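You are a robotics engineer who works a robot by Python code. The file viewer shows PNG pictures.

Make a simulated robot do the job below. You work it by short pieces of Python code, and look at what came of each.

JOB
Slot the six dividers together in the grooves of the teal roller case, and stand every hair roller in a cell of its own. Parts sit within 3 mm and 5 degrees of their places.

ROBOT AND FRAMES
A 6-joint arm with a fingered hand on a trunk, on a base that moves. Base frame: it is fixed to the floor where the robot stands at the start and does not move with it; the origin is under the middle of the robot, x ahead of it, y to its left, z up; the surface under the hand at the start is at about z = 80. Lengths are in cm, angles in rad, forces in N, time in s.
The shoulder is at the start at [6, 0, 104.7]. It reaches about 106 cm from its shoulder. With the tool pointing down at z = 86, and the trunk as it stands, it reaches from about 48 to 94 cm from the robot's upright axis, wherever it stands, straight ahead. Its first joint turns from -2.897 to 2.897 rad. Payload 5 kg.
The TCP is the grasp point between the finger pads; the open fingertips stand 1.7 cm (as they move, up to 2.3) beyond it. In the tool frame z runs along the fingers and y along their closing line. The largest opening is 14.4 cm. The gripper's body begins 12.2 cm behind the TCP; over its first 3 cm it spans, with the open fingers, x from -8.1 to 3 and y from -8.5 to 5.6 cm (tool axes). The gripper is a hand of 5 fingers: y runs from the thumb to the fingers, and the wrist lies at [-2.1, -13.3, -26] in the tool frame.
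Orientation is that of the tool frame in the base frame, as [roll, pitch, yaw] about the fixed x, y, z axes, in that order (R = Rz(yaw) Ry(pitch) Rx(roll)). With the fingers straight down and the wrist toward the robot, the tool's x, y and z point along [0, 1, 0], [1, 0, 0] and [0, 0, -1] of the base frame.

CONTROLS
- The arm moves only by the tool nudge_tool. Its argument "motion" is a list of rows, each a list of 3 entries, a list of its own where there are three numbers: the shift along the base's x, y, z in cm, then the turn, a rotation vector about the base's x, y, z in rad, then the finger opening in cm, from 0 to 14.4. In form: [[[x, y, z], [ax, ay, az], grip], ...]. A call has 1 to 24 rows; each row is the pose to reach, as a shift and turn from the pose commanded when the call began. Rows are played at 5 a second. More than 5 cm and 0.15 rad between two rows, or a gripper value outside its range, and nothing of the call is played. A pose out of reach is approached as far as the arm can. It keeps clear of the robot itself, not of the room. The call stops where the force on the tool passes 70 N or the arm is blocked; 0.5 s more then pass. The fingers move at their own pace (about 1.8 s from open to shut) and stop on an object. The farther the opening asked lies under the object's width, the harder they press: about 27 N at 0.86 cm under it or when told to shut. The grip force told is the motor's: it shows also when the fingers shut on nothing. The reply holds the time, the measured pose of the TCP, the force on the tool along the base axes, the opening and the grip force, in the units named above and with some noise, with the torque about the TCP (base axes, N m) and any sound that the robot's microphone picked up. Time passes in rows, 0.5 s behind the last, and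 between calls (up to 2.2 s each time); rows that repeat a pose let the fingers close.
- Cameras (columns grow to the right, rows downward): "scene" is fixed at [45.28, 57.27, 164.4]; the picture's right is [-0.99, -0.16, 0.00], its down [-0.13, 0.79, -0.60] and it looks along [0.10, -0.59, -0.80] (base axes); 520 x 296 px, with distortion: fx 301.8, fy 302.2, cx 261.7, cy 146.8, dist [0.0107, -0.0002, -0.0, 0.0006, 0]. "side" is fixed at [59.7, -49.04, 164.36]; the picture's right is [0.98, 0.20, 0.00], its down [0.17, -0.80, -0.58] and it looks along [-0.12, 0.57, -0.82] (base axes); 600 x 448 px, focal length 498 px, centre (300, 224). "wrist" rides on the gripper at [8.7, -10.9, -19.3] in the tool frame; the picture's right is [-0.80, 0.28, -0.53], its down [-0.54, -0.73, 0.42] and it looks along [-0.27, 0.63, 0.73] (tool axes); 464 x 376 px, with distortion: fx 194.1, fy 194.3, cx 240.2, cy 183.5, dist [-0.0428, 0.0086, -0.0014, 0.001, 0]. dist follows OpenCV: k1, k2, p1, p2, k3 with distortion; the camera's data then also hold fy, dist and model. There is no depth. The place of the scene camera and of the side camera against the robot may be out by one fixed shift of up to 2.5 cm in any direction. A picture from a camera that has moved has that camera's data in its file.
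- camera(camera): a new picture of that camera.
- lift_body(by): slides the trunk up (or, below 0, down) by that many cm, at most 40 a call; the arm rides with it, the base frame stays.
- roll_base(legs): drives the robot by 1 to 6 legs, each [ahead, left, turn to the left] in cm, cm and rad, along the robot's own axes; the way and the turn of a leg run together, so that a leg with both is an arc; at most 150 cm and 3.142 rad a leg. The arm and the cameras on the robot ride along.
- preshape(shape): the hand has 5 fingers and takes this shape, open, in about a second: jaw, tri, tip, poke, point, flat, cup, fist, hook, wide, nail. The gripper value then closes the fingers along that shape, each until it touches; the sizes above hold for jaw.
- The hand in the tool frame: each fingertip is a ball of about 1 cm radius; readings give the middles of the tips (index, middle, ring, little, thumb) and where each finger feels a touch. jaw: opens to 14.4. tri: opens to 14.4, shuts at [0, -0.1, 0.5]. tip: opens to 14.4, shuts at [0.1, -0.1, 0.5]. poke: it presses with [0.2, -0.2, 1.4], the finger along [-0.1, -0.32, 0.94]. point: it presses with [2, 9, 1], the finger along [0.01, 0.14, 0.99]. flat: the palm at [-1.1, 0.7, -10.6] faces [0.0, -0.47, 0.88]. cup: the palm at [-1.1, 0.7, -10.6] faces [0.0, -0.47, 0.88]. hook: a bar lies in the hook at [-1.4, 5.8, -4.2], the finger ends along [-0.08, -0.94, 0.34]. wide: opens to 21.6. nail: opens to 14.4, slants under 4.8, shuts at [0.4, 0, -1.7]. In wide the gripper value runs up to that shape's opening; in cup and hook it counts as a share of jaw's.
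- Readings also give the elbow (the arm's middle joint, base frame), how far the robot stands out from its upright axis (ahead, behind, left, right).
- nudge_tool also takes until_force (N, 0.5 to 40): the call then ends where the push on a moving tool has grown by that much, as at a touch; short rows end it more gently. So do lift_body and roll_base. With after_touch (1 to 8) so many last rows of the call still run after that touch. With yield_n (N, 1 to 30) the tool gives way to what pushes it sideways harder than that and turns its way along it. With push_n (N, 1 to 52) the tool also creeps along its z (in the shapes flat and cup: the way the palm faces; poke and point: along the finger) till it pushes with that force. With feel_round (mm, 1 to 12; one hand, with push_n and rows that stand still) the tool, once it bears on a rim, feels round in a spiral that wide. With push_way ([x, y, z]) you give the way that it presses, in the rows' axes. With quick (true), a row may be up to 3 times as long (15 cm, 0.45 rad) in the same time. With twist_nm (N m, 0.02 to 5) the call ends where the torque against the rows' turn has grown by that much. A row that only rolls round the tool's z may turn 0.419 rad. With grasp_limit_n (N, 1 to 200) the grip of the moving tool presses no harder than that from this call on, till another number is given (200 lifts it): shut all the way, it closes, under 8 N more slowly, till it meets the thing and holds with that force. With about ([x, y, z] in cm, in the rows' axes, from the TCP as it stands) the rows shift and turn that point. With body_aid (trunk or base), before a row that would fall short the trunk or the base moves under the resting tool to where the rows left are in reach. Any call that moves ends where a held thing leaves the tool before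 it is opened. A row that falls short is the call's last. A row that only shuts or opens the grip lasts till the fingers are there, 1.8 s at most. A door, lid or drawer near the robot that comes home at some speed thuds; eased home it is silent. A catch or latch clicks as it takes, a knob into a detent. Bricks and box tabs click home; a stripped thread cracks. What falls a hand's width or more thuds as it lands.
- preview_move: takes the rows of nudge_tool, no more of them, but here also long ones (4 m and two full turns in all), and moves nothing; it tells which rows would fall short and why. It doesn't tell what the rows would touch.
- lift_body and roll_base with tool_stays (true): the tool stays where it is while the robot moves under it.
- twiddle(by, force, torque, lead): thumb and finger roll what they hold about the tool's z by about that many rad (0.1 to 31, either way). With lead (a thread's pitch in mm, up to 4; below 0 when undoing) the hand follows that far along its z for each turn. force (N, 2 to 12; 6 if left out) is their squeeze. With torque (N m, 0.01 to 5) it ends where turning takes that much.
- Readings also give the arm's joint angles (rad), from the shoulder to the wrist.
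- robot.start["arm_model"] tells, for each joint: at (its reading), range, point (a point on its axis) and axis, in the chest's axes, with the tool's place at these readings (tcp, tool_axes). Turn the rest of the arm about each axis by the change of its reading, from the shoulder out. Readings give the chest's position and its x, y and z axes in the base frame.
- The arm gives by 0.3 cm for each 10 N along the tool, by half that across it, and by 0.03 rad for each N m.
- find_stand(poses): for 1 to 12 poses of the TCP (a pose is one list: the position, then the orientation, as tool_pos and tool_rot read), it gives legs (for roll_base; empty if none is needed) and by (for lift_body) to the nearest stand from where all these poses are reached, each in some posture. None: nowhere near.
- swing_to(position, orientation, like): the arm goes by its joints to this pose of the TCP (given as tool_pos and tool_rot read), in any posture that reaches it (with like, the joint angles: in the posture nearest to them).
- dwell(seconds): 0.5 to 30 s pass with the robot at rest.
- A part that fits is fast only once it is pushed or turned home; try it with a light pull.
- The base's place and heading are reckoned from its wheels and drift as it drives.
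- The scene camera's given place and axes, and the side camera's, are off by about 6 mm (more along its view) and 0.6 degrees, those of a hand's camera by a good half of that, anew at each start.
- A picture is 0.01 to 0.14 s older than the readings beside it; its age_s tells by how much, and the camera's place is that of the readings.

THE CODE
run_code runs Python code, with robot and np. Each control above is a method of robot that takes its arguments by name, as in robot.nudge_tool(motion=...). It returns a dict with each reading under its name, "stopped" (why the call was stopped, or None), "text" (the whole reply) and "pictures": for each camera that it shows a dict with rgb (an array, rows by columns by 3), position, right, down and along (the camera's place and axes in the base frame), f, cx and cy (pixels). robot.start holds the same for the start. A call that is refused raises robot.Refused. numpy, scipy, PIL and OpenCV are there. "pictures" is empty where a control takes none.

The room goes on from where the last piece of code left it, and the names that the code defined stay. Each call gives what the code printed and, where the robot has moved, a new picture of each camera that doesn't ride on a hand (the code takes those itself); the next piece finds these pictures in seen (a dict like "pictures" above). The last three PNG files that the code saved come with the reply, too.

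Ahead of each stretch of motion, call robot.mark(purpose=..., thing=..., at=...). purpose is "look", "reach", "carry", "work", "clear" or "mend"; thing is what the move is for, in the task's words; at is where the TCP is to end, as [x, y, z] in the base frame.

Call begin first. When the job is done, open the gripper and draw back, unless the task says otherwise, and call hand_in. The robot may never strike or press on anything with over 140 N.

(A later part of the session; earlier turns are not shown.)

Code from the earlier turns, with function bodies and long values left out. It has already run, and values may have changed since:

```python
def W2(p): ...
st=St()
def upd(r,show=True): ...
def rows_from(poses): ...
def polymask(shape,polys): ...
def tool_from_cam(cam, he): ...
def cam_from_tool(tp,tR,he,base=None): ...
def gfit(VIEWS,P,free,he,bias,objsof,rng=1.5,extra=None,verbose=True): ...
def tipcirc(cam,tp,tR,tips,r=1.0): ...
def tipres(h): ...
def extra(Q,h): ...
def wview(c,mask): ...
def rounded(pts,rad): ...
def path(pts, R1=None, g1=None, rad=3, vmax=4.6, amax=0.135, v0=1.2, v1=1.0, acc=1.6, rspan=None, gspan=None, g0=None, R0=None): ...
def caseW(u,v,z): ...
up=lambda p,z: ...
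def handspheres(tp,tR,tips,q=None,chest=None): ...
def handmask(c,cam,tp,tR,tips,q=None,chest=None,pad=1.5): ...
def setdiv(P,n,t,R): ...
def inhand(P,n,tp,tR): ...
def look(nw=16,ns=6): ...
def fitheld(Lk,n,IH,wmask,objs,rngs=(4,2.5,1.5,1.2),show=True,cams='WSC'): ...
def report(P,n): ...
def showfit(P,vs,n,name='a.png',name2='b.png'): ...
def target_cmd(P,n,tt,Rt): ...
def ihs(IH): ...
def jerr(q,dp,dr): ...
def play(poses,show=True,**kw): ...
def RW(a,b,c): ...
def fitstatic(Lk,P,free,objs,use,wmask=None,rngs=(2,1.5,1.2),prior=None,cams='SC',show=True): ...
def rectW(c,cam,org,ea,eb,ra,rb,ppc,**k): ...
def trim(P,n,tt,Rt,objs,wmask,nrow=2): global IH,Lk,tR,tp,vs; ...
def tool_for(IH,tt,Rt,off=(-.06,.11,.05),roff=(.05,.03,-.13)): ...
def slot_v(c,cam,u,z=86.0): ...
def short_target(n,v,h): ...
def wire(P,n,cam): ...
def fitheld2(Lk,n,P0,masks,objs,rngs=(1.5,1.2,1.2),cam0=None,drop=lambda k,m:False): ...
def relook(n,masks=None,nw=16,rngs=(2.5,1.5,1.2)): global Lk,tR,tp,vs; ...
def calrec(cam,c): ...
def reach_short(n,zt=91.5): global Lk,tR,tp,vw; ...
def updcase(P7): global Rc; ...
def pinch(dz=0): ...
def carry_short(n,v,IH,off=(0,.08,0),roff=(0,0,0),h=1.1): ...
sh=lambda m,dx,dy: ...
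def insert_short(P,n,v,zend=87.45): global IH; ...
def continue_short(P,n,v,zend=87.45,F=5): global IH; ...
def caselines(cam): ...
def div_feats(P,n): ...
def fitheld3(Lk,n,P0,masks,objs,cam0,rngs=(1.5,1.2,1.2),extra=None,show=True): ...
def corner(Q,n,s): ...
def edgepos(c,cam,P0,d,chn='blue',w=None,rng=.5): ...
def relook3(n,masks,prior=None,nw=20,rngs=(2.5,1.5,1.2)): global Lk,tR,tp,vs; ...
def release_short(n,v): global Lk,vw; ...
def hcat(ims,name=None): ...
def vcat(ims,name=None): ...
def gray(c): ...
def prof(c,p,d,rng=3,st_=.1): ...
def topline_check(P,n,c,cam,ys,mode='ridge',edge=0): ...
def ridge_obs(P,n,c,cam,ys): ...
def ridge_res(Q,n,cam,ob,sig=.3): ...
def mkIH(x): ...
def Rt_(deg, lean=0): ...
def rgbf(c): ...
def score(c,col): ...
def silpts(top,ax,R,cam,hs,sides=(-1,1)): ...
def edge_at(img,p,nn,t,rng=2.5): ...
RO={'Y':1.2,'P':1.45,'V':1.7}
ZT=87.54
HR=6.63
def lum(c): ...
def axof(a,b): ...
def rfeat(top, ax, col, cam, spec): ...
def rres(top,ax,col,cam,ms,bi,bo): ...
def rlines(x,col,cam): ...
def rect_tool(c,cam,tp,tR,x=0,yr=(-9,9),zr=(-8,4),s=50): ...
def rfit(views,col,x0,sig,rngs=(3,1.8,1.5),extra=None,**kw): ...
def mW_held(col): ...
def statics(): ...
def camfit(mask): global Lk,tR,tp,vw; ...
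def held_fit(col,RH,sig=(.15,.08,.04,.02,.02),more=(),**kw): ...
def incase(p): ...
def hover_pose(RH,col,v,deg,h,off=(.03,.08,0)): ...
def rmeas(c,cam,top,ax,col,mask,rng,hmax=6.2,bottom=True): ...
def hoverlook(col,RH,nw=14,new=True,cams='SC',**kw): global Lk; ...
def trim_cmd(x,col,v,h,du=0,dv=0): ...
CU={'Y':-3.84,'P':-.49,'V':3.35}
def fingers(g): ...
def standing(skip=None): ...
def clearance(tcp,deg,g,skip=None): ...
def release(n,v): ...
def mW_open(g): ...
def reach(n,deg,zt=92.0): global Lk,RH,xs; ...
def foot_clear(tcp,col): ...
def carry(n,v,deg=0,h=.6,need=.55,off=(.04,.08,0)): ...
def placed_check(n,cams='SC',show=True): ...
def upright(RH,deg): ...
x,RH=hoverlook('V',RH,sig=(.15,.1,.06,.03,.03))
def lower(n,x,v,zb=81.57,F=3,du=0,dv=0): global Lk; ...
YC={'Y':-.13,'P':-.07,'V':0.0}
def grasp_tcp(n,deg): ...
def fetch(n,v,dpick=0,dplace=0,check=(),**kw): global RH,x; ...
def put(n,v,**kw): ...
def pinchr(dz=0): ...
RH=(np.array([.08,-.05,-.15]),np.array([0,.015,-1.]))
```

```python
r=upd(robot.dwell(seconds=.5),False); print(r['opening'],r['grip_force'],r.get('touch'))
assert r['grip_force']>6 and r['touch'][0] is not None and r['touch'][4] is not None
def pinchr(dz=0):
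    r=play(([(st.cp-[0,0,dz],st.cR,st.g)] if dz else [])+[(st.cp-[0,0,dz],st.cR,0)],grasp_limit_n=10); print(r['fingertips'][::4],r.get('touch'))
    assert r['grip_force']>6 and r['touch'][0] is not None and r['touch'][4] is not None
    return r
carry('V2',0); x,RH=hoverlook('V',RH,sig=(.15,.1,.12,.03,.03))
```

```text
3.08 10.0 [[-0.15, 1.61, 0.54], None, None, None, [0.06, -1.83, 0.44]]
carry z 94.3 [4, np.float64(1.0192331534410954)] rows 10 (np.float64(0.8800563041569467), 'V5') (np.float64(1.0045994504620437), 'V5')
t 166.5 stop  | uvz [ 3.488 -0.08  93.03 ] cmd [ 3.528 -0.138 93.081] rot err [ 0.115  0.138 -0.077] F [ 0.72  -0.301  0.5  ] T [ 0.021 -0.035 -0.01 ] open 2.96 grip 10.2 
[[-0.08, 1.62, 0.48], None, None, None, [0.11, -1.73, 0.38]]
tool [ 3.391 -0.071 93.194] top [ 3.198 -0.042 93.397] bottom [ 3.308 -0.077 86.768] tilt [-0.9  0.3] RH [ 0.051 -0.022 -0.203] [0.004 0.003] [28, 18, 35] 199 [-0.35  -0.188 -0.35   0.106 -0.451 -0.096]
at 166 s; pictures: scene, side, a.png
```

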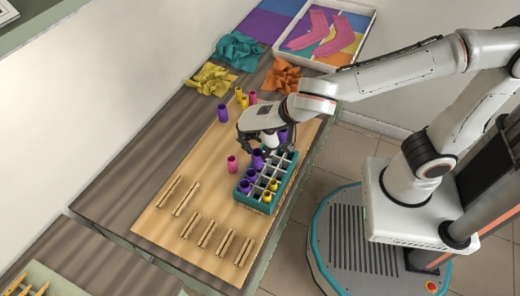

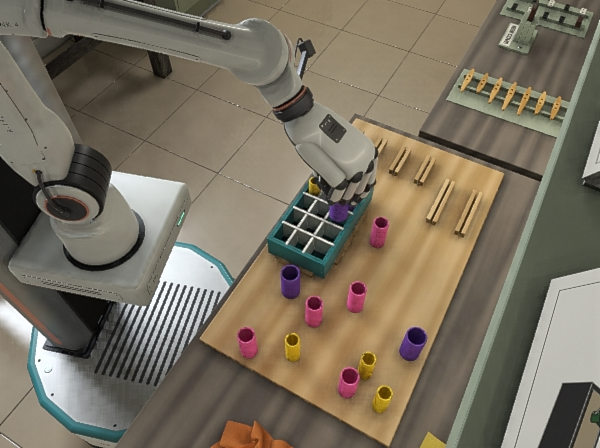

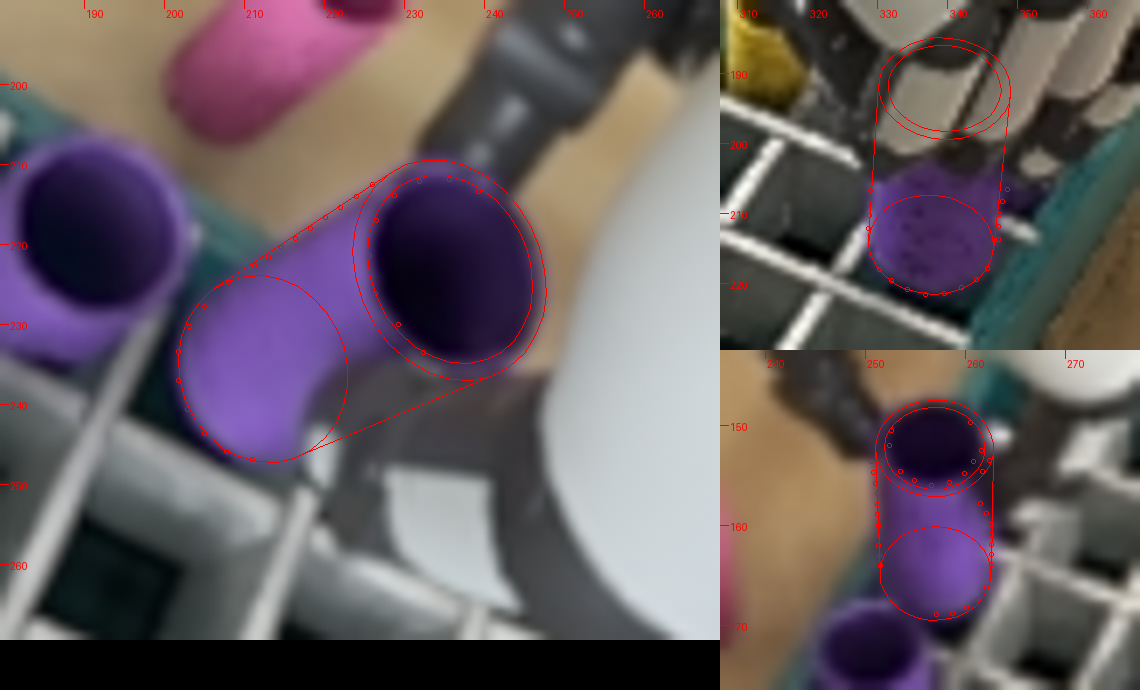

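```python
def fetch(n,v,dpick=0,dplace=0,check=(),**kw):
    global RH,x
    q=reach(n,dpick)
    for m in check: placed_check(m)
    zk=(st.p[2]+st.cp[2])/2-ZT+.03; d=np.array([-8.7,10.9,19.3]); q2=q+d*(zk-q[2])/d[2]*.7; print('q2',q2)
    assert abs(q2[0]-.06)<.25 and abs(q2[1]-YC[n[0]])<.35 and q2[2]<0.0,q2
    RH=(np.array([q2[0]*.5+.05,YC[n[0]]-.03,q2[2]]),np.array([0,.015,-1.]))
    pinchr(); carry(n,v,dplace,**kw); x,RH=hoverlook(n[0],RH,sig=(.15,.12,.08,.03,.03))
put('V2',0)
fetch('V3',-4.1,check=['V2'])
```

```text
trim [ 0.146  0.044 -0.471]
t 169.3 stop  | uvz [ 3.615 -0.02  88.02 ] cmd [ 3.675 -0.094 87.88 ] rot err [ 0.044  0.058 -0.246] F [0.162 0.154 0.9  ] T [ 0.008 -0.06  -0.01 ] open 2.98 grip 10.4 
[[-0.09, 1.52, 0.49], None, None, None, [0.07, -1.6, 0.37]]
top [ 3.356 -0.018 88.264] foot z 81.63 RH [ 0.005 -0.053 -0.211] [0.012 0.014] 13
t 170.8 stop  | uvz [ 3.678 -0.053 87.9  ] cmd [ 3.675 -0.094 87.88 ] rot err [ 0.045  0.116 -0.246] F [ 0.346 -0.103 -0.1  ] T [-0.032 -0.031 -0.02 ] open 4.47 grip 0.0 
None
rows 10 clear (np.float64(2.559248839713108), 'V2')
t 174.0 stop  | uvz [ 25.42  -16.413  87.39 ] cmd [ 25.41 -16.42  87.36] rot err [0.172 0.091 0.152] F [-0.118  0.382 -0.4  ] T [-0.032 -0.031  0.01 ] open 4.87 grip 0.1 
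tool [ 25.388 -16.301  87.473] 59 roller moved [ 0.136 -0.012] in tool [ 0.01   0.208 -0.072] 37
placed V2 off [ 0.1  -0.04] top z 88.27 [0, 22]
q2 [-0.04   0.27   0.038]
Traceback (most recent call last):
  File "code100", line 10, in <module>
    fetch('V3',-4.1,check=['V2'])
    ~~~~~^^^^^^^^^^^^^^^^^^^^^^^^
  File "code100", line 6, in fetch
    assert abs(q2[0]-.06)<.25 and abs(q2[1]-YC[n[0]])<.35 and q2[2]<0.0,q2
           ^^^^^^^^^^^^^^^^^^^^^^^^^^^^^^^^^^^^^^^^^^^^^^^^^^^^^^^^^^^^
AssertionError: [-0.04   0.27   0.038]
at 174 s; pictures: scene, side, b.png
```

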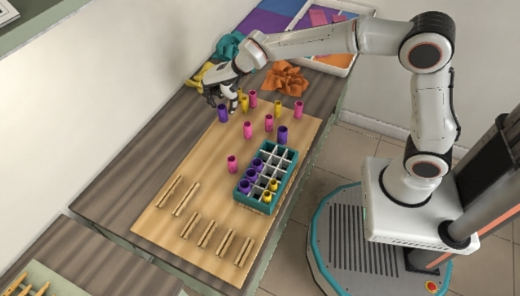

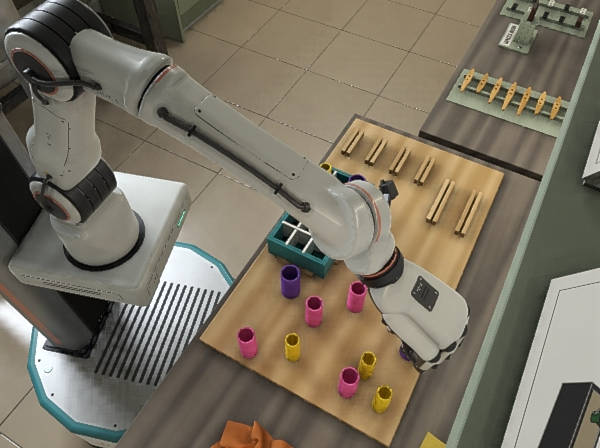

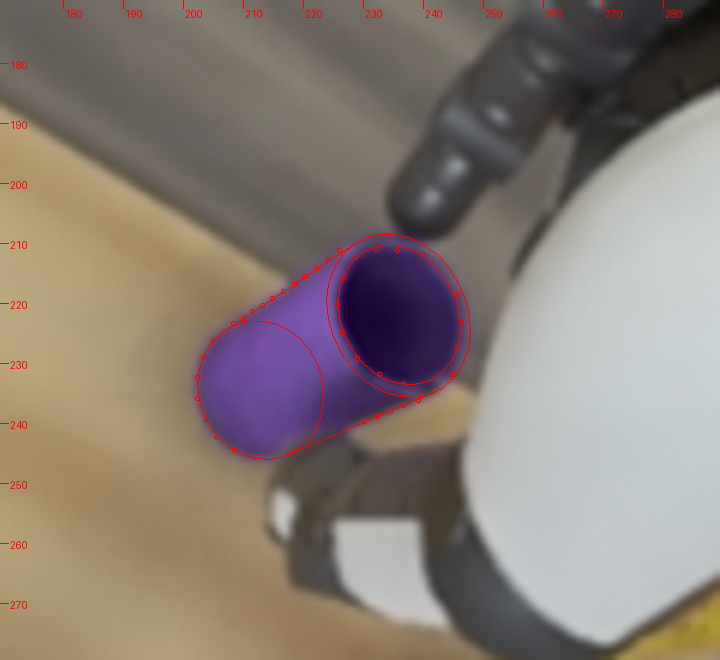

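```python
def grab_carry(n,v,q,dplace=0,**kw):
    global RH,x
    zk=(W2(st.p)[2]+W2(st.cp)[2])/2-ZT+.03; d=np.array([-8.7,10.9,19.3]); q2=q+d*(zk-q[2])/d[2]*.7; print('q2',q2)
    assert abs(q2[0]-.06)<.25 and abs(q2[1]-YC[n[0]])<.35 and q2[2]<0.0,q2
    RH=(np.array([q2[0]*.5+.05,YC[n[0]]-.03,q2[2]]),np.array([0,.015,-1.]))
    pinchr(); carry(n,v,dplace,**kw); x,RH=hoverlook(n[0],RH,sig=(.15,.12,.08,.03,.03))
def fetch(n,v,dpick=0,dplace=0,check=(),**kw):
    q=reach(n,dpick)
    for m in check: placed_check(m)
    grab_carry(n,v,q,dplace,**kw)
grab_carry('V3',-4.1,np.array([.01,.208,-.072]))
```

```text
q2 [ 0.03   0.183 -0.116]
t 175.3 stop  | uvz [ 25.42  -16.413  87.39 ] cmd [ 25.41 -16.42  87.36] rot err [0.172 0.091 0.152] F [-0.816  0.272 -0.6  ] T [-0.01  -0.035  0.   ] open 3.2 grip 10.1 
[[0.01, 2.16, 0.52], [0.01, -2.91, 0.46]] [[0.11, 1.46, 0.55], None, None, None, [0.04, -1.96, 0.41]]
carry z 95.3 [4, 1.6] rows 11 (np.float64(0.8053848302242683), 'V2') (np.float64(1.009999999999991), 'P2')
t 178.6 stop  | uvz [ 3.615 -4.1   93.11 ] cmd [ 3.491 -4.223 93.114] rot err [-0.     0.253  0.095] F [-0.669 -0.206 -0.4  ] T [-0.006  0.019 -0.01 ] open 3.09 grip 9.8 
[[0.14, 1.48, 0.48], None, None, None, [0.01, -1.89, 0.45]]
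tool [ 3.435 -4.101 93.17 ] top [ 3.12  -4.084 93.265] bottom [ 3.328 -4.121 86.639] tilt [-1.8  0.3] RH [ 0.04  -0.163 -0.098] [ 0.003 -0.013] [28, 17, 37] 203 [-0.458 -0.214 -0.35  -0.112 -0.426 -0.153]
at 179 s; pictures: scene, side, a.png
```

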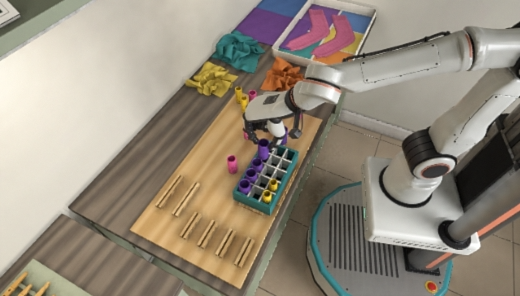

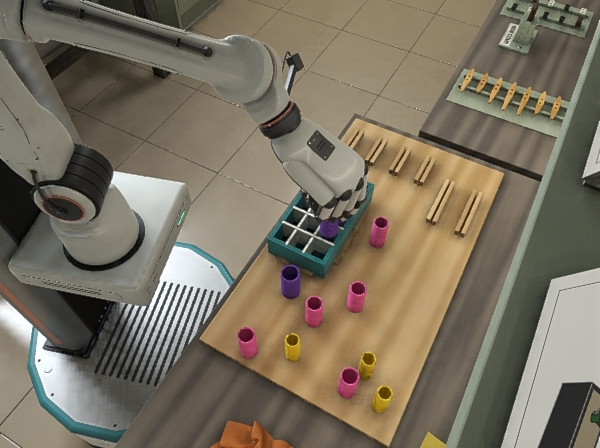

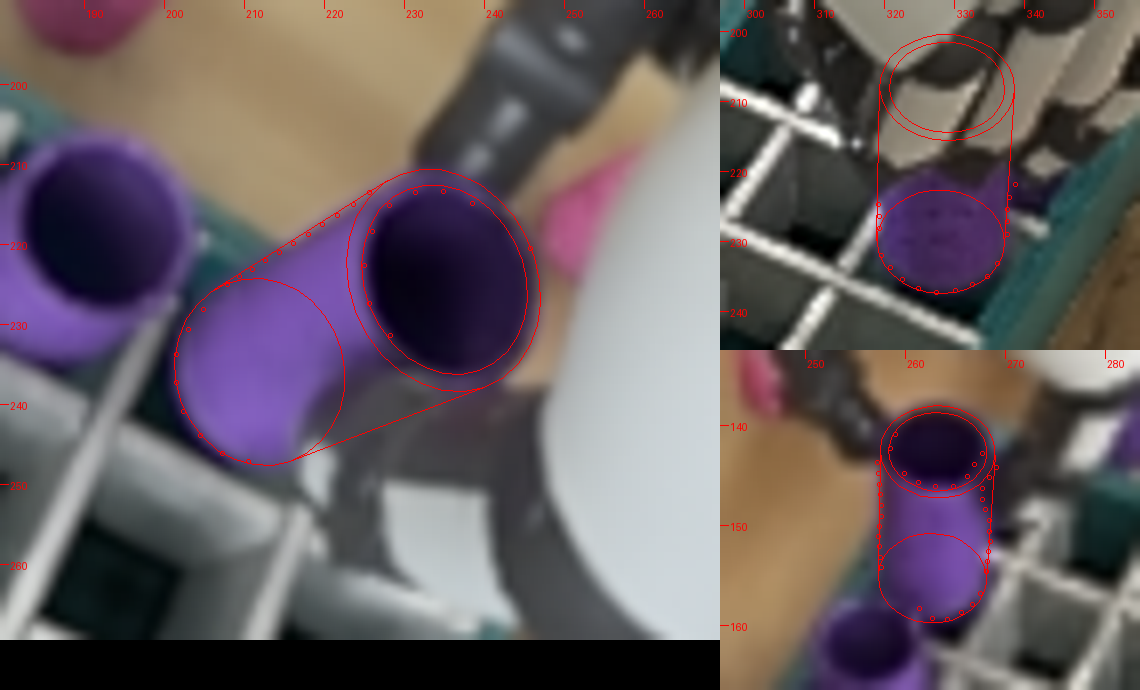

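```python
put('V3',-4.1)
fetch('V1',-8.2,dpick=8,check=['V3'])
```

```text
trim [ 0.225 -0.016 -0.343]
t 181.6 stop  | uvz [ 3.88  -4.008 88.2  ] cmd [ 3.716 -4.238 88.041] rot err [ 0.079 -0.218  0.099] F [0.86  0.265 0.4  ] T [ 0.028 -0.023 -0.02 ] open 3.09 grip 9.8 
[[0.11, 1.53, 0.45], None, None, None, [0.04, -1.93, 0.36]]
top [ 3.44  -4.115 88.203] foot z 81.57 RH [ 0.002 -0.145 -0.106] [ 0.019 -0.002] 14
t 183.1 stop  | uvz [ 3.884 -4.122 88.02 ] cmd [ 3.716 -4.238 88.041] rot err [ 0.079 -0.218  0.099] F [-0.772 -0.551  0.3  ] T [-0.032  0.001 -0.01 ] open 4.58 grip 0.1 
None
rows 7 clear (np.float64(1.6247943362361494), 'P1')
t 184.9 stop  | uvz [  2.044 -15.998  87.4  ] cmd [  1.923 -16.11   87.36 ] rot err [0.028 0.212 0.002] F [ 0.978 -0.118  0.   ] T [-0.032  0.001 -0.03 ] open 4.82 grip 0.1 
tool [  1.906 -16.046  87.437] 171 roller moved [ 0.007 -0.013] in tool [ 0.053  0.074 -0.098] 36
placed V3 off [0.07 0.01] top z 88.33 [21, 22]
q2 [ 0.063  0.061 -0.12 ]
t 186.6 stop  | uvz [  2.022 -15.994  87.41 ] cmd [  1.923 -16.11   87.36 ] rot err [-0.085  0.196 -0.113] F [-0.412 -0.022 -0.6  ] T [ 0.018 -0.026  0.   ] open 2.97 grip 10.2 
[[0.08, 2.24, 0.49], [0.0, -2.68, 0.44]] [[0.05, 1.41, 0.65], None, None, None, [0.15, -1.98, 0.42]]
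carry z 94.3 [4, np.float64(0.9899300964006443)] rows 7 (np.float64(1.0667025929363627), 'V3') (np.float64(1.2196416021048435), 'case')
t 188.6 stop  | uvz [ 3.6 -8.3 93.1] cmd [ 3.474 -8.339 93.11 ] rot err [-0.    -0.091 -0.134] F [ 0.368 -0.515  0.   ] T [-0.001 -0.032  0.   ] open 2.93 grip 10.0 
[[0.06, 1.6, 0.63], None, None, None, [0.04, -1.89, 0.35]]
tool [ 3.439 -8.282 93.112] top [ 3.151 -8.291 93.19 ] bottom [ 3.412 -8.293 86.566] tilt [-2.3  0. ] RH [ 0.014 -0.154 -0.082] [-0.002 -0.017] [27, 16, 41] 189 [-0.284 -0.082 -0.35  -0.009 -0.224 -0.065]
at 189 s; pictures: scene, side, b.png, a.png
```

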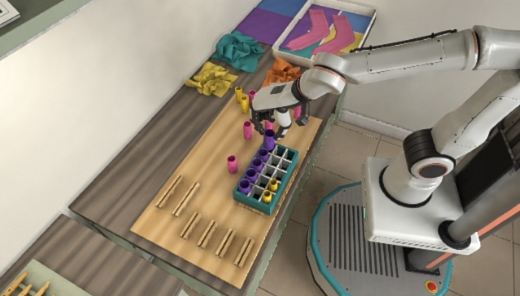

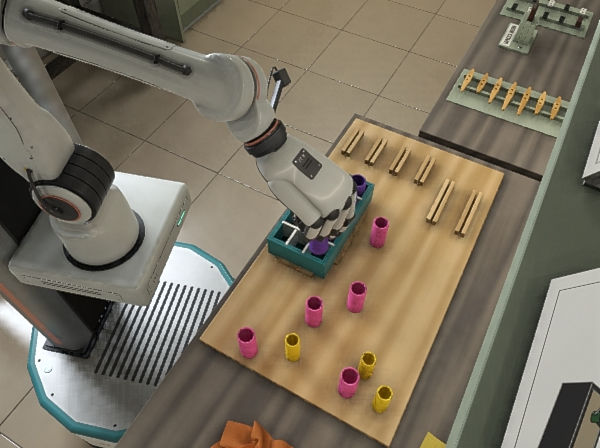

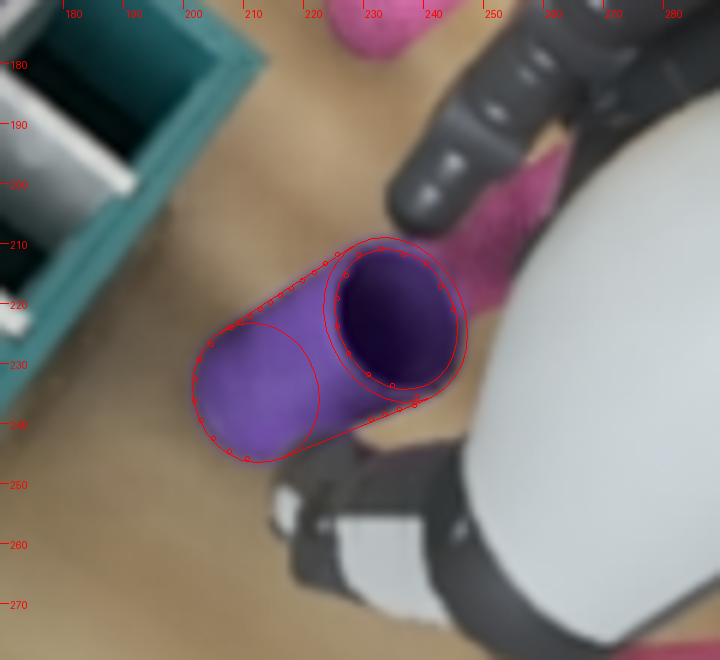

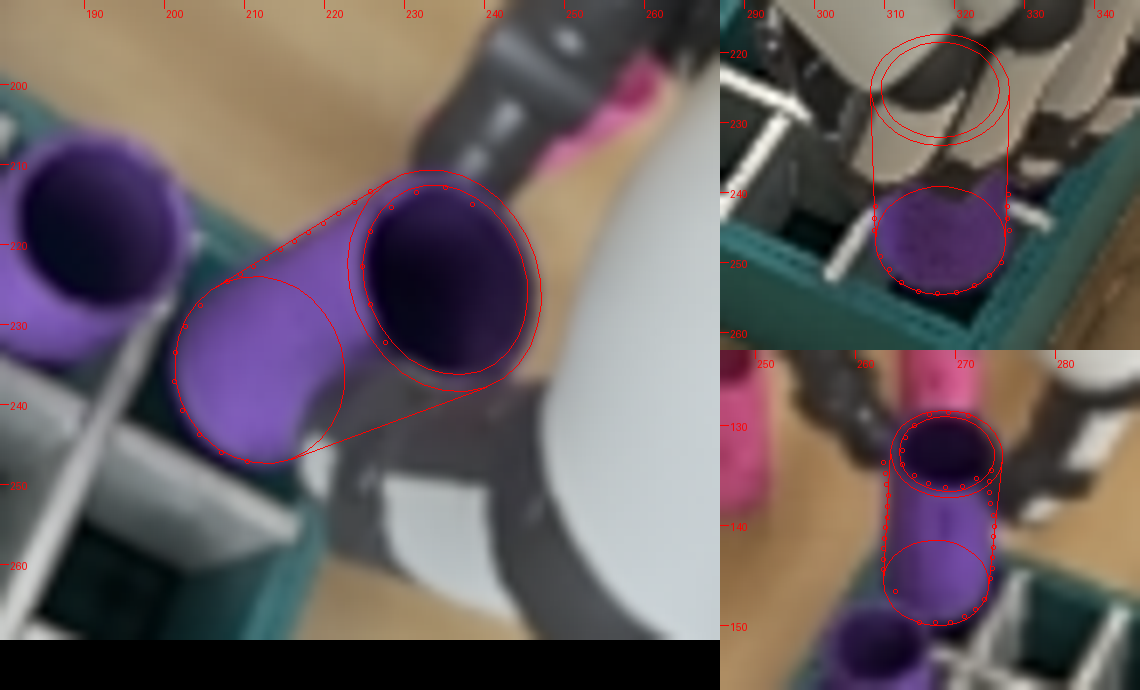

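```python
put('V1',-8.2,du=-.04)
YC={'Y':-.11,'P':-.12,'V':-.12}
def grab_carry(n,v,q,dplace=0,**kw):
    global RH,x
    zk=(W2(st.p)[2]+W2(st.cp)[2])/2-ZT+.03; d=np.array([-8.7,10.9,19.3]); q2=q+d*(zk-q[2])/d[2]*.7; print('q2',q2)
    assert abs(q2[0]-.06)<.25 and abs(q2[1]-YC[n[0]])<.38 and q2[2]<0.0,q2
    RH=(np.array([q2[0]*.5+.05,-.1,q2[2]]),np.array([0,.005,-1.]))
    pinchr(); carry(n,v,dplace,**kw); x,RH=hoverlook(n[0],RH,sig=(.15,.12,.08,.03,.03))
fetch('Y2',0,dpick=0,check=['V1'])
```

```text
trim [ 0.156  0.09  -0.268]
t 191.7 stop  | uvz [ 3.726 -8.167 88.13 ] cmd [ 3.63  -8.248 88.112] rot err [ 0.032  0.299 -0.076] F [-0.132 -0.25   0.2  ] T [-0.035 -0.021  0.   ] open 2.93 grip 10.8 
[[0.12, 1.53, 0.58], None, None, None, [0.18, -1.87, 0.42]]
top [ 3.272 -8.15  88.224] foot z 81.59 RH [ 0.026 -0.209 -0.072] [ 0.002 -0.01 ] 11
t 193.2 stop  | uvz [ 3.723 -8.158 88.11 ] cmd [ 3.63  -8.248 88.112] rot err [ 0.032  0.299 -0.076] F [0.544 0.272 0.2  ] T [0.   0.   0.02] open 4.45 grip 0.1 
None
rows 9 clear (np.float64(1.4260203675311596), 'Y3')
t 196.2 stop  | uvz [ 20.302 -23.481  87.23 ] cmd [ 20.357 -23.561  87.36 ] rot err [ 0.057  0.263 -0.077] F [-0.375  0.199 -0.9  ] T [-0.038 -0.012  0.01 ] open 3.96 grip 0.0 
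tool [ 20.278 -23.489  87.446] 61 roller moved [ 0.05  -0.046] in tool [ 0.022  0.069 -0.076] 39
placed V1 off [-0.06  0.03] top z 88.25 [0, 15]
q2 [ 0.066  0.014 -0.173]
t 197.9 stop  | uvz [ 20.302 -23.481  87.22 ] cmd [ 20.357 -23.561  87.36 ] rot err [ 0.     0.378 -0.077] F [ 1.404  0.537 -0.6  ] T [-0.022  0.004  0.01 ] open 1.96 grip 9.8 
[[0.1, 1.63, 0.58], [0.02, -2.31, 0.38]] [[0.13, 0.87, 0.65], None, None, None, [0.02, -1.32, 0.41]]
carry z 96.3 [4, 1.6] rows 13 (np.float64(1.1385492671135466), 'case') (np.float64(1.2999999999999972), 'V1')
t 201.4 stop  | uvz [-3.571 -0.023 93.   ] cmd [-3.613 -0.111 93.057] rot err [ 0.057 -0.034 -0.02 ] F [-0.044  0.823  0.   ] T [-0.013 -0.025  0.05 ] open 1.9 grip 9.8 
[[0.07, 0.86, 0.55], None, None, None, [-0.02, -1.43, 0.45]]
tool [-3.746  0.061 93.081] top [-4.142  0.109 93.094] bottom [-4.32   0.114 86.467] tilt [ 1.5 -0. ] RH [ 0.101 -0.229 -0.016] [-0.002  0.037] [29, 20, 43] 100 [-0.579 -0.031 -0.35   0.025 -0.595 -0.253]
at 201 s; pictures: scene, side, b.png, a.png
```

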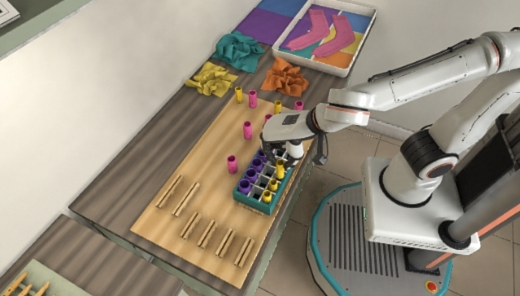

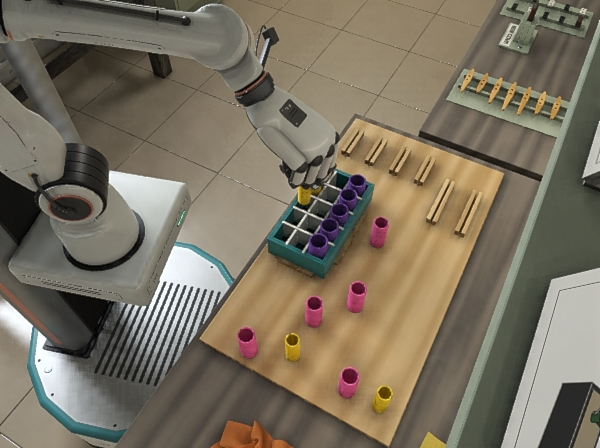

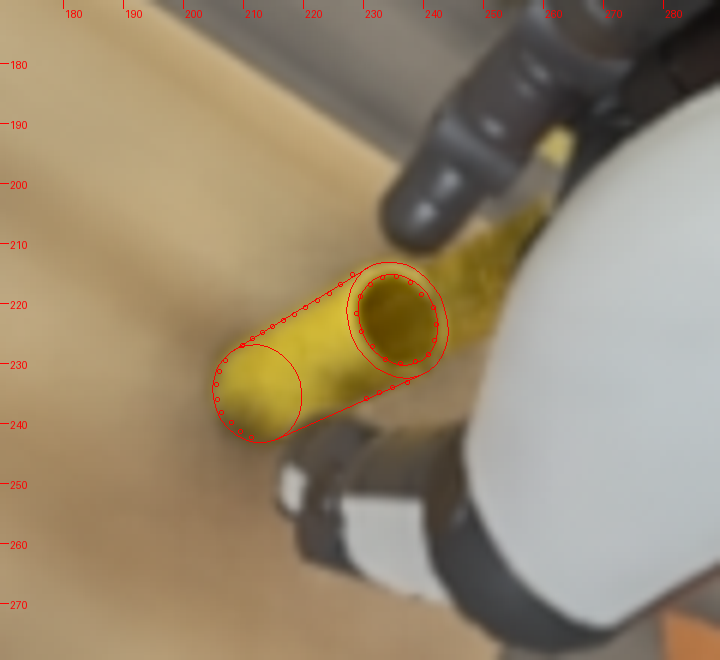

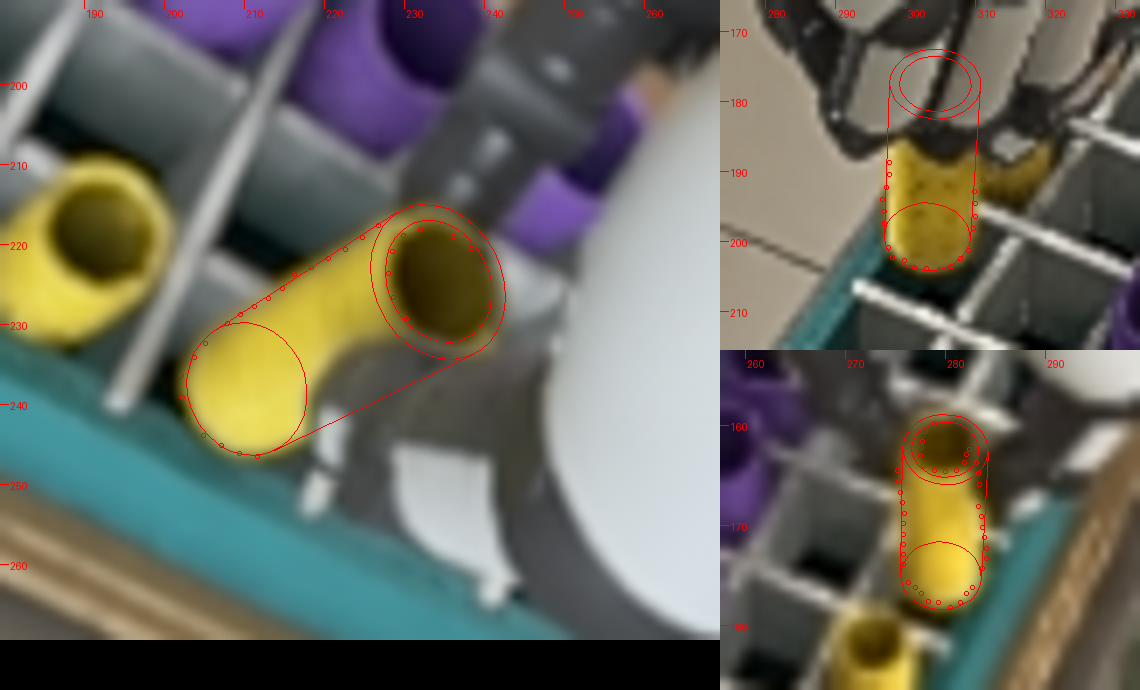

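```python
put('Y2',0,du=0)
AXY={'Y':.03,'P':.012,'V':0}
def grab_carry(n,v,q,dplace=0,**kw):
    global RH,x
    zk=(W2(st.p)[2]+W2(st.cp)[2])/2-ZT+.03; d=np.array([-8.7,10.9,19.3]); q2=q+d*(zk-q[2])/d[2]*.7; print('q2',q2)
    assert abs(q2[0]-.06)<.25 and abs(q2[1]-YC[n[0]])<.38 and q2[2]<0.0,q2
    RH=(np.array([q2[0]*.5+.07,-.13,q2[2]+.04]),np.array([0,AXY[n[0]],-1.]))
    pinchr(); carry(n,v,dplace,**kw); x,RH=hoverlook(n[0],RH,sig=(.15,.12,.08,.03,.03))
print([(d,clearance(grasp_tcp('Y3',d),d,3.9,'Y3')) for d in(-45,-35,-30,30,35,40)])
fetch('Y3',-4.1,dpick=-35,check=['Y2'],off=(0,.1,0))
```

```text
trim [ 0.302 -0.11  -0.155]
t 204.4 stop  | uvz [-3.276 -0.131 88.32 ] cmd [-3.311 -0.221 88.173] rot err [ 0.164 -0.043  0.038] F [ 0.125 -0.066  1.6  ] T [-0.004 -0.022  0.01 ] open 1.75 grip 10.1 
[[0.08, 1.05, 0.56], None, None, None, [0.13, -1.22, 0.32]]
top [-3.742 -0.028 88.357] foot z 81.73 RH [ 0.099 -0.186 -0.023] [0.005 0.044] 14
t 205.9 stop  | uvz [-3.296 -0.033 88.18 ] cmd [-3.311 -0.221 88.173] rot err [ 0.049 -0.043  0.038] F [-0.007 -0.316  0.5  ] T [-0.002  0.041  0.01 ] open 3.52 grip 0.0 
None
[(-45, (np.float64(1.5825323158527766), 'P3')), (-35, (np.float64(0.9583258090870423), 'P3')), (-30, (np.float64(0.6606340740344672), 'P3')), (30, (np.float64(0.5059394985195356), 'P3')), (35, (np.float64(0.7950248471215877), 'P3')), (40, (np.float64(1.0985162850157708), 'P3'))]
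rows 13 clear (np.float64(0.877109902848616), 'P3')
t 209.6 stop  | uvz [ 24.627 -27.099  87.31 ] cmd [ 24.595 -27.263  87.36 ] rot err [0.052 0.075 0.144] F [ 0.059  1.169 -0.4  ] T [0.013 0.025 0.04 ] open 4.0 grip 0.0 
tool [ 24.618 -27.076  87.551] 9 roller moved [ 0.09  -0.039] in tool [0.008 0.069 0.024] 40
placed Y2 off [0.02 0.02] top z 88.25 [0, 22]
q2 [ 0.071 -0.009 -0.115]
t 211.3 stop  | uvz [ 24.62  -27.247  87.36 ] cmd [ 24.595 -27.263  87.36 ] rot err [0.052 0.075 0.144] F [ 0.066  0.125 -0.3  ] T [-0.023 -0.028 -0.01 ] open 2.37 grip 10.0 
[[0.09, 1.98, 0.49], [0.03, -2.06, 0.44]] [[0.12, 1.22, 0.48], None, None, None, [0.0, -1.11, 0.42]]
carry z 96.3 [4, 1.6] rows 14 (np.float64(1.2401013859283552), 'case') (np.float64(1.2999999999999972), 'V1')
t 215.1 stop  | uvz [-3.46  -3.954 93.13 ] cmd [-3.558 -4.253 93.159] rot err [ 0.229  0.138 -0.134] F [0.706 0.426 0.3  ] T [ 0.023  0.028 -0.01 ] open 2.34 grip 10.3 
[[0.17, 1.19, 0.45], None, None, None, [0.05, -1.11, 0.36]]
tool [-3.563 -4.052 93.24 ] top [-3.63  -4.013 93.472] bottom [-3.542 -4.093 86.843] tilt [-0.8  0.7] RH [ 0.091  0.09  -0.229] [0.015 0.019] [33, 20, 43] 132 [-0.49   0.095 -0.35  -0.126 -0.581 -0.201]
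at 215 s; pictures: scene, side, b.png, a.png
```

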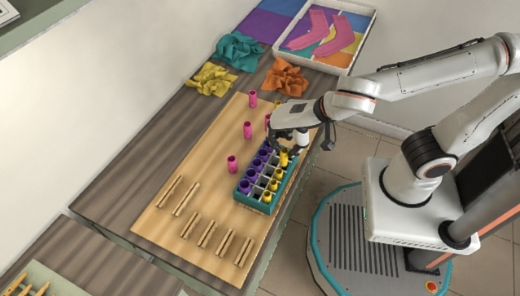

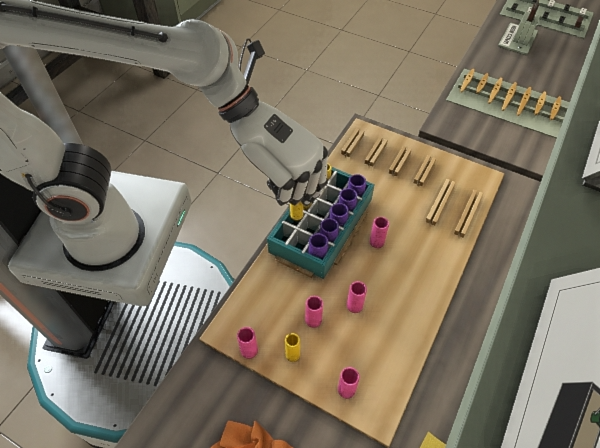

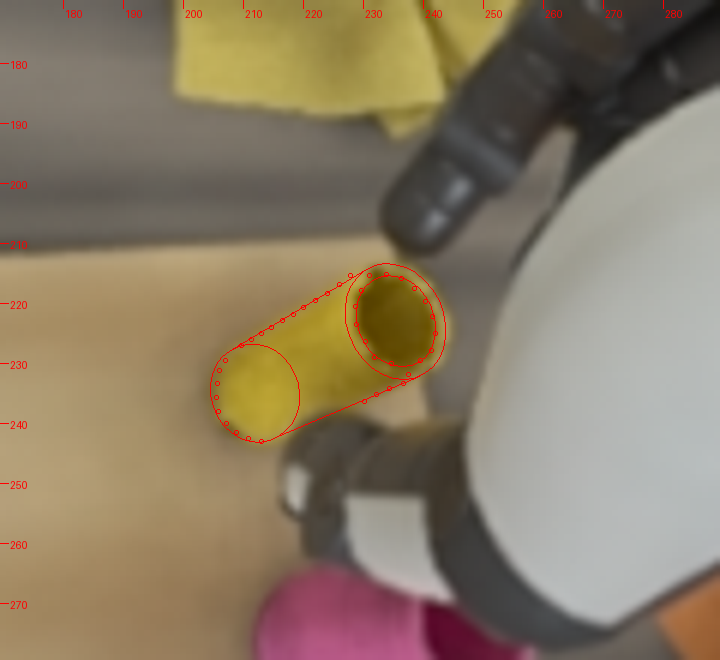

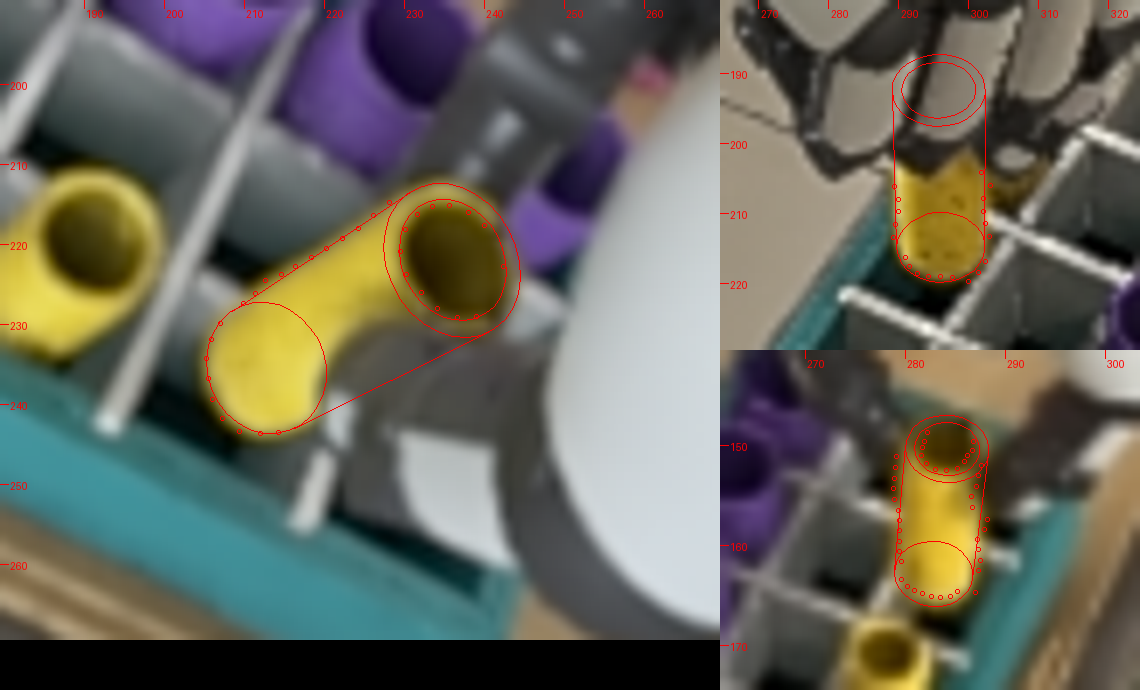

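```python
put('Y3',-4.1,du=0)
fetch('Y4',-8.2,dpick=0,check=['Y3'],off=(0,.12,0))
```

```text
trim [-0.215 -0.082 -0.544]
t 218.0 stop  | uvz [-3.641 -4.219 87.89 ] cmd [-3.773 -4.335 87.884] rot err [-0.06  -0.102 -0.074] F [0.397 0.75  1.4  ] T [ 0.029  0.009 -0.01 ] open 2.34 grip 10.1 
[[0.06, 1.25, 0.48], None, None, None, [0.09, -1.12, 0.38]]
top [-3.79  -4.196 88.258] foot z 81.63 RH [ 0.077  0.099 -0.233] [0.021 0.023] 16
t 219.5 stop  | uvz [-3.654 -4.244 87.86 ] cmd [-3.773 -4.335 87.884] rot err [ 0.112 -0.102 -0.017] F [-0.382 -0.118 -0.3  ] T [-0.015  0.016  0.03 ] open 3.39 grip 0.1 
None
rows 10 clear (np.float64(1.4726333930454516), 'P4')
t 222.0 stop  | uvz [  8.456 -26.57   87.43 ] cmd [  8.381 -26.621  87.36 ] rot err [ 0.057  0.206 -0.077] F [-0.088  0.287  1.   ] T [-0.029 -0.009  0.03 ] open 4.05 grip 0.1 
tool [  8.357 -26.65   87.471] 93 roller moved [ 0.095 -0.078] in tool [ 0.091  0.058 -0.067] 40
placed Y3 off [ 0.04 -0.08] top z 88.3 [22, 22]
q2 [ 0.106  0.039 -0.101]
t 223.9 stop  | uvz [  8.46  -26.548  87.45 ] cmd [  8.381 -26.621  87.36 ] rot err [ 0.057  0.091 -0.077] F [ 0.375 -0.199  0.5  ] T [-0.004 -0.022  0.01 ] open 2.13 grip 10.0 
[[0.12, 1.89, 0.6], [0.02, -2.21, 0.38]] [[0.2, 1.21, 0.69], None, None, None, [-0.01, -1.29, 0.44]]
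carry z 94.3 [4, np.float64(0.9266305017810084)] rows 10 (np.float64(1.234675255827014), 'case') (np.float64(1.234675255827014), 'case')
Traceback (most recent call last):
  File "code105", line 2, in <module>
    fetch('Y4',-8.2,dpick=0,check=['Y3'],off=(0,.12,0))
    ~~~~~^^^^^^^^^^^^^^^^^^^^^^^^^^^^^^^^^^^^^^^^^^^^^^
  File "code101", line 10, in fetch
    grab_carry(n,v,q,dplace,**kw)
    ~~~~~~~~~~^^^^^^^^^^^^^^^^^^^
  File "code104", line 8, in grab_carry
    pinchr(); carry(n,v,dplace,**kw); x,RH=hoverlook(n[0],RH,sig=(.15,.12,.08,.03,.03))
              ~~~~~^^^^^^^^^^^^^^^^^
  File "code91", line 38, in carry
    pv=robot.preview_move(motion=rows_from(poses)); assert 'every row is in reach' in pv['text'],pv['text']
                                                           ^^^^^^^^^^^^^^^^^^^^^^^^^^^^^^^^^^^^^
AssertionError: would fall short: row 7, 8, 9, 10 (row 7: the arm would meet the robot's body; short by 0.5 cm and 0.0 rad; the last pose is in reach with the trunk moved by 5.0 cm; with body_aid the robot looks for a place from which the rows are in reach)
fingertips at the last pose, as now bent (base frame): [[47.4, 1.0, 92.9], [44.5, 0.5, 101.0], [43.3, -1.5, 102.0], [42.8, -3.0, 102.9], [43.5, 2.1, 93.0]]
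at 224 s; pictures: scene, side, b.png
```

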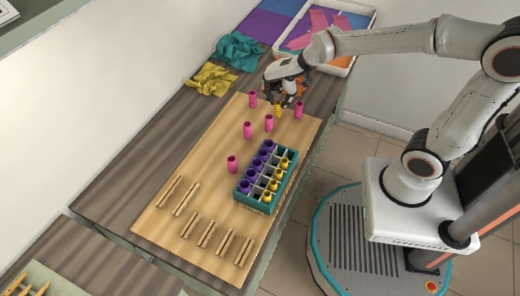

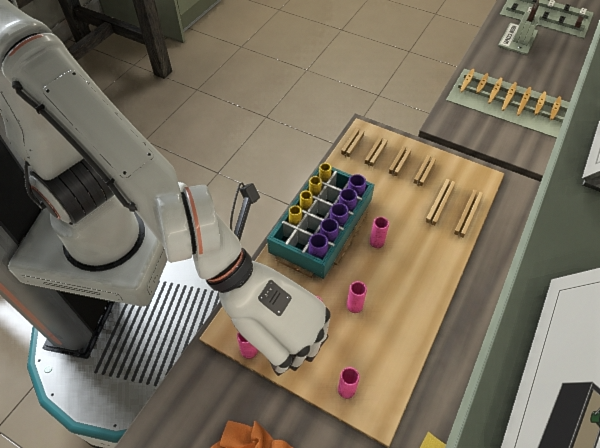

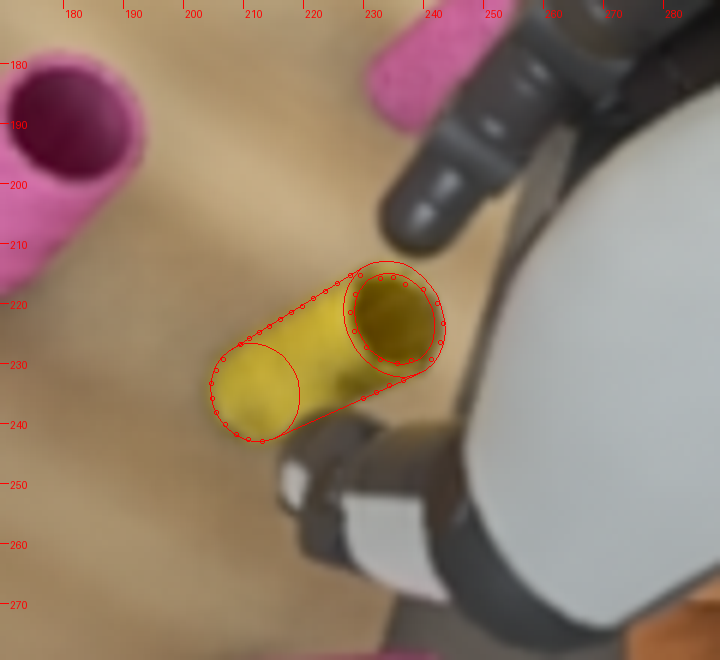

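```python
def try_place(col,v,deg):
    ph,Rv=hover_pose(RH,col,v,deg,.6); out=[]
    poses=[(up(st.cp,95),st.cR,0),(up(ph,95),Rv,0),(ph,Rv,0),(ph-[0,0,5.1],Rv,0)]
    t=robot.preview_move(motion=rows_from(poses))['text'].split('\n')[0]
    return t[:150],clearance(W2(ph)-[0,0,5.05],deg,2*RO[col]+1.1)
for d in(-40,-30,-20,-10,10,20,30,40): print(d,try_place('Y',-8.2,d))
print(st.chest,st.q)
```

```text
-40 ('every row is in reach', (np.float64(0.5733694982190002), 'case'))
-30 ('every row is in reach', (np.float64(0.5733694982190002), 'case'))
-20 ('every row is in reach', (np.float64(0.5733694982190002), 'case'))
-10 ("would fall short: row 2, 3 (row 2: the arm would meet the robot's body; short by 3.6 cm and 0.035 rad; another posture of the arm reaches the last pos", (np.float64(0.333832272211831), 'V1'))
10 ("would fall short: row 2, 3, 4 (row 2: the arm would meet the robot's body; short by 4.9 cm and 0.035 rad; the last pose is in reach with the trunk mov", (np.float64(0.293542955051894), 'V1'))
20 ("would fall short: row 2, 3, 4 (row 2: the arm would meet the robot's body; short by 3.8 cm and 0.052 rad; the last pose is in reach with the trunk mov", (np.float64(0.5733694982190002), 'case'))
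30 ("would fall short: row 2, 3 (row 2: the arm would meet the robot's body; short by 1.3 cm and 0.035 rad; another posture of the arm reaches the last pos", (np.float64(0.5733694982190002), 'case'))
40 ('every row is in reach', (np.float64(0.5733694982190002), 'case'))
[ 0.01 -0.02 92.69] [ 0.503 -0.161  0.     2.187  0.112  0.572 -0.538]
at 224 s; pictures: scene, side
```

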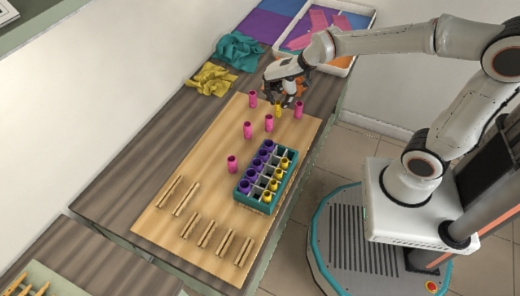

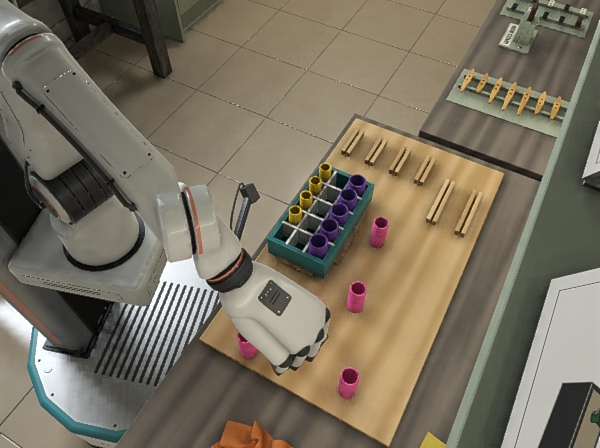

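```python
carry('Y4',-8.2,-35,off=(0,.1,0)); x,RH=hoverlook('Y',RH,sig=(.15,.12,.08,.03,.03))
```

```text
carry z 94.3 [4, np.float64(0.9266305017810084)] rows 10 (np.float64(1.234675255827014), 'case') (np.float64(1.234675255827014), 'case')
t 226.5 stop  | uvz [-3.484 -8.366 93.29 ] cmd [-3.67  -8.424 93.173] rot err [-0.038 -0.154 -0.142] F [-0.338  0.419 -0.7  ] T [-0.029 -0.04   0.05 ] open 2.18 grip 10.2 
[[0.23, 1.26, 0.43], None, None, None, [-0.04, -1.31, 0.38]]
tool [-3.664 -8.331 93.317] top [-3.77  -8.217 93.395] bottom [-3.67  -8.315 86.767] tilt [-0.9  0.9] RH [ 0.15  -0.071 -0.08 ] [0.007 0.016] [34, 16, 23] 194 [-0.325  0.205 -0.35   0.096 -0.35   0.069]
at 227 s; pictures: scene, side, a.png
```

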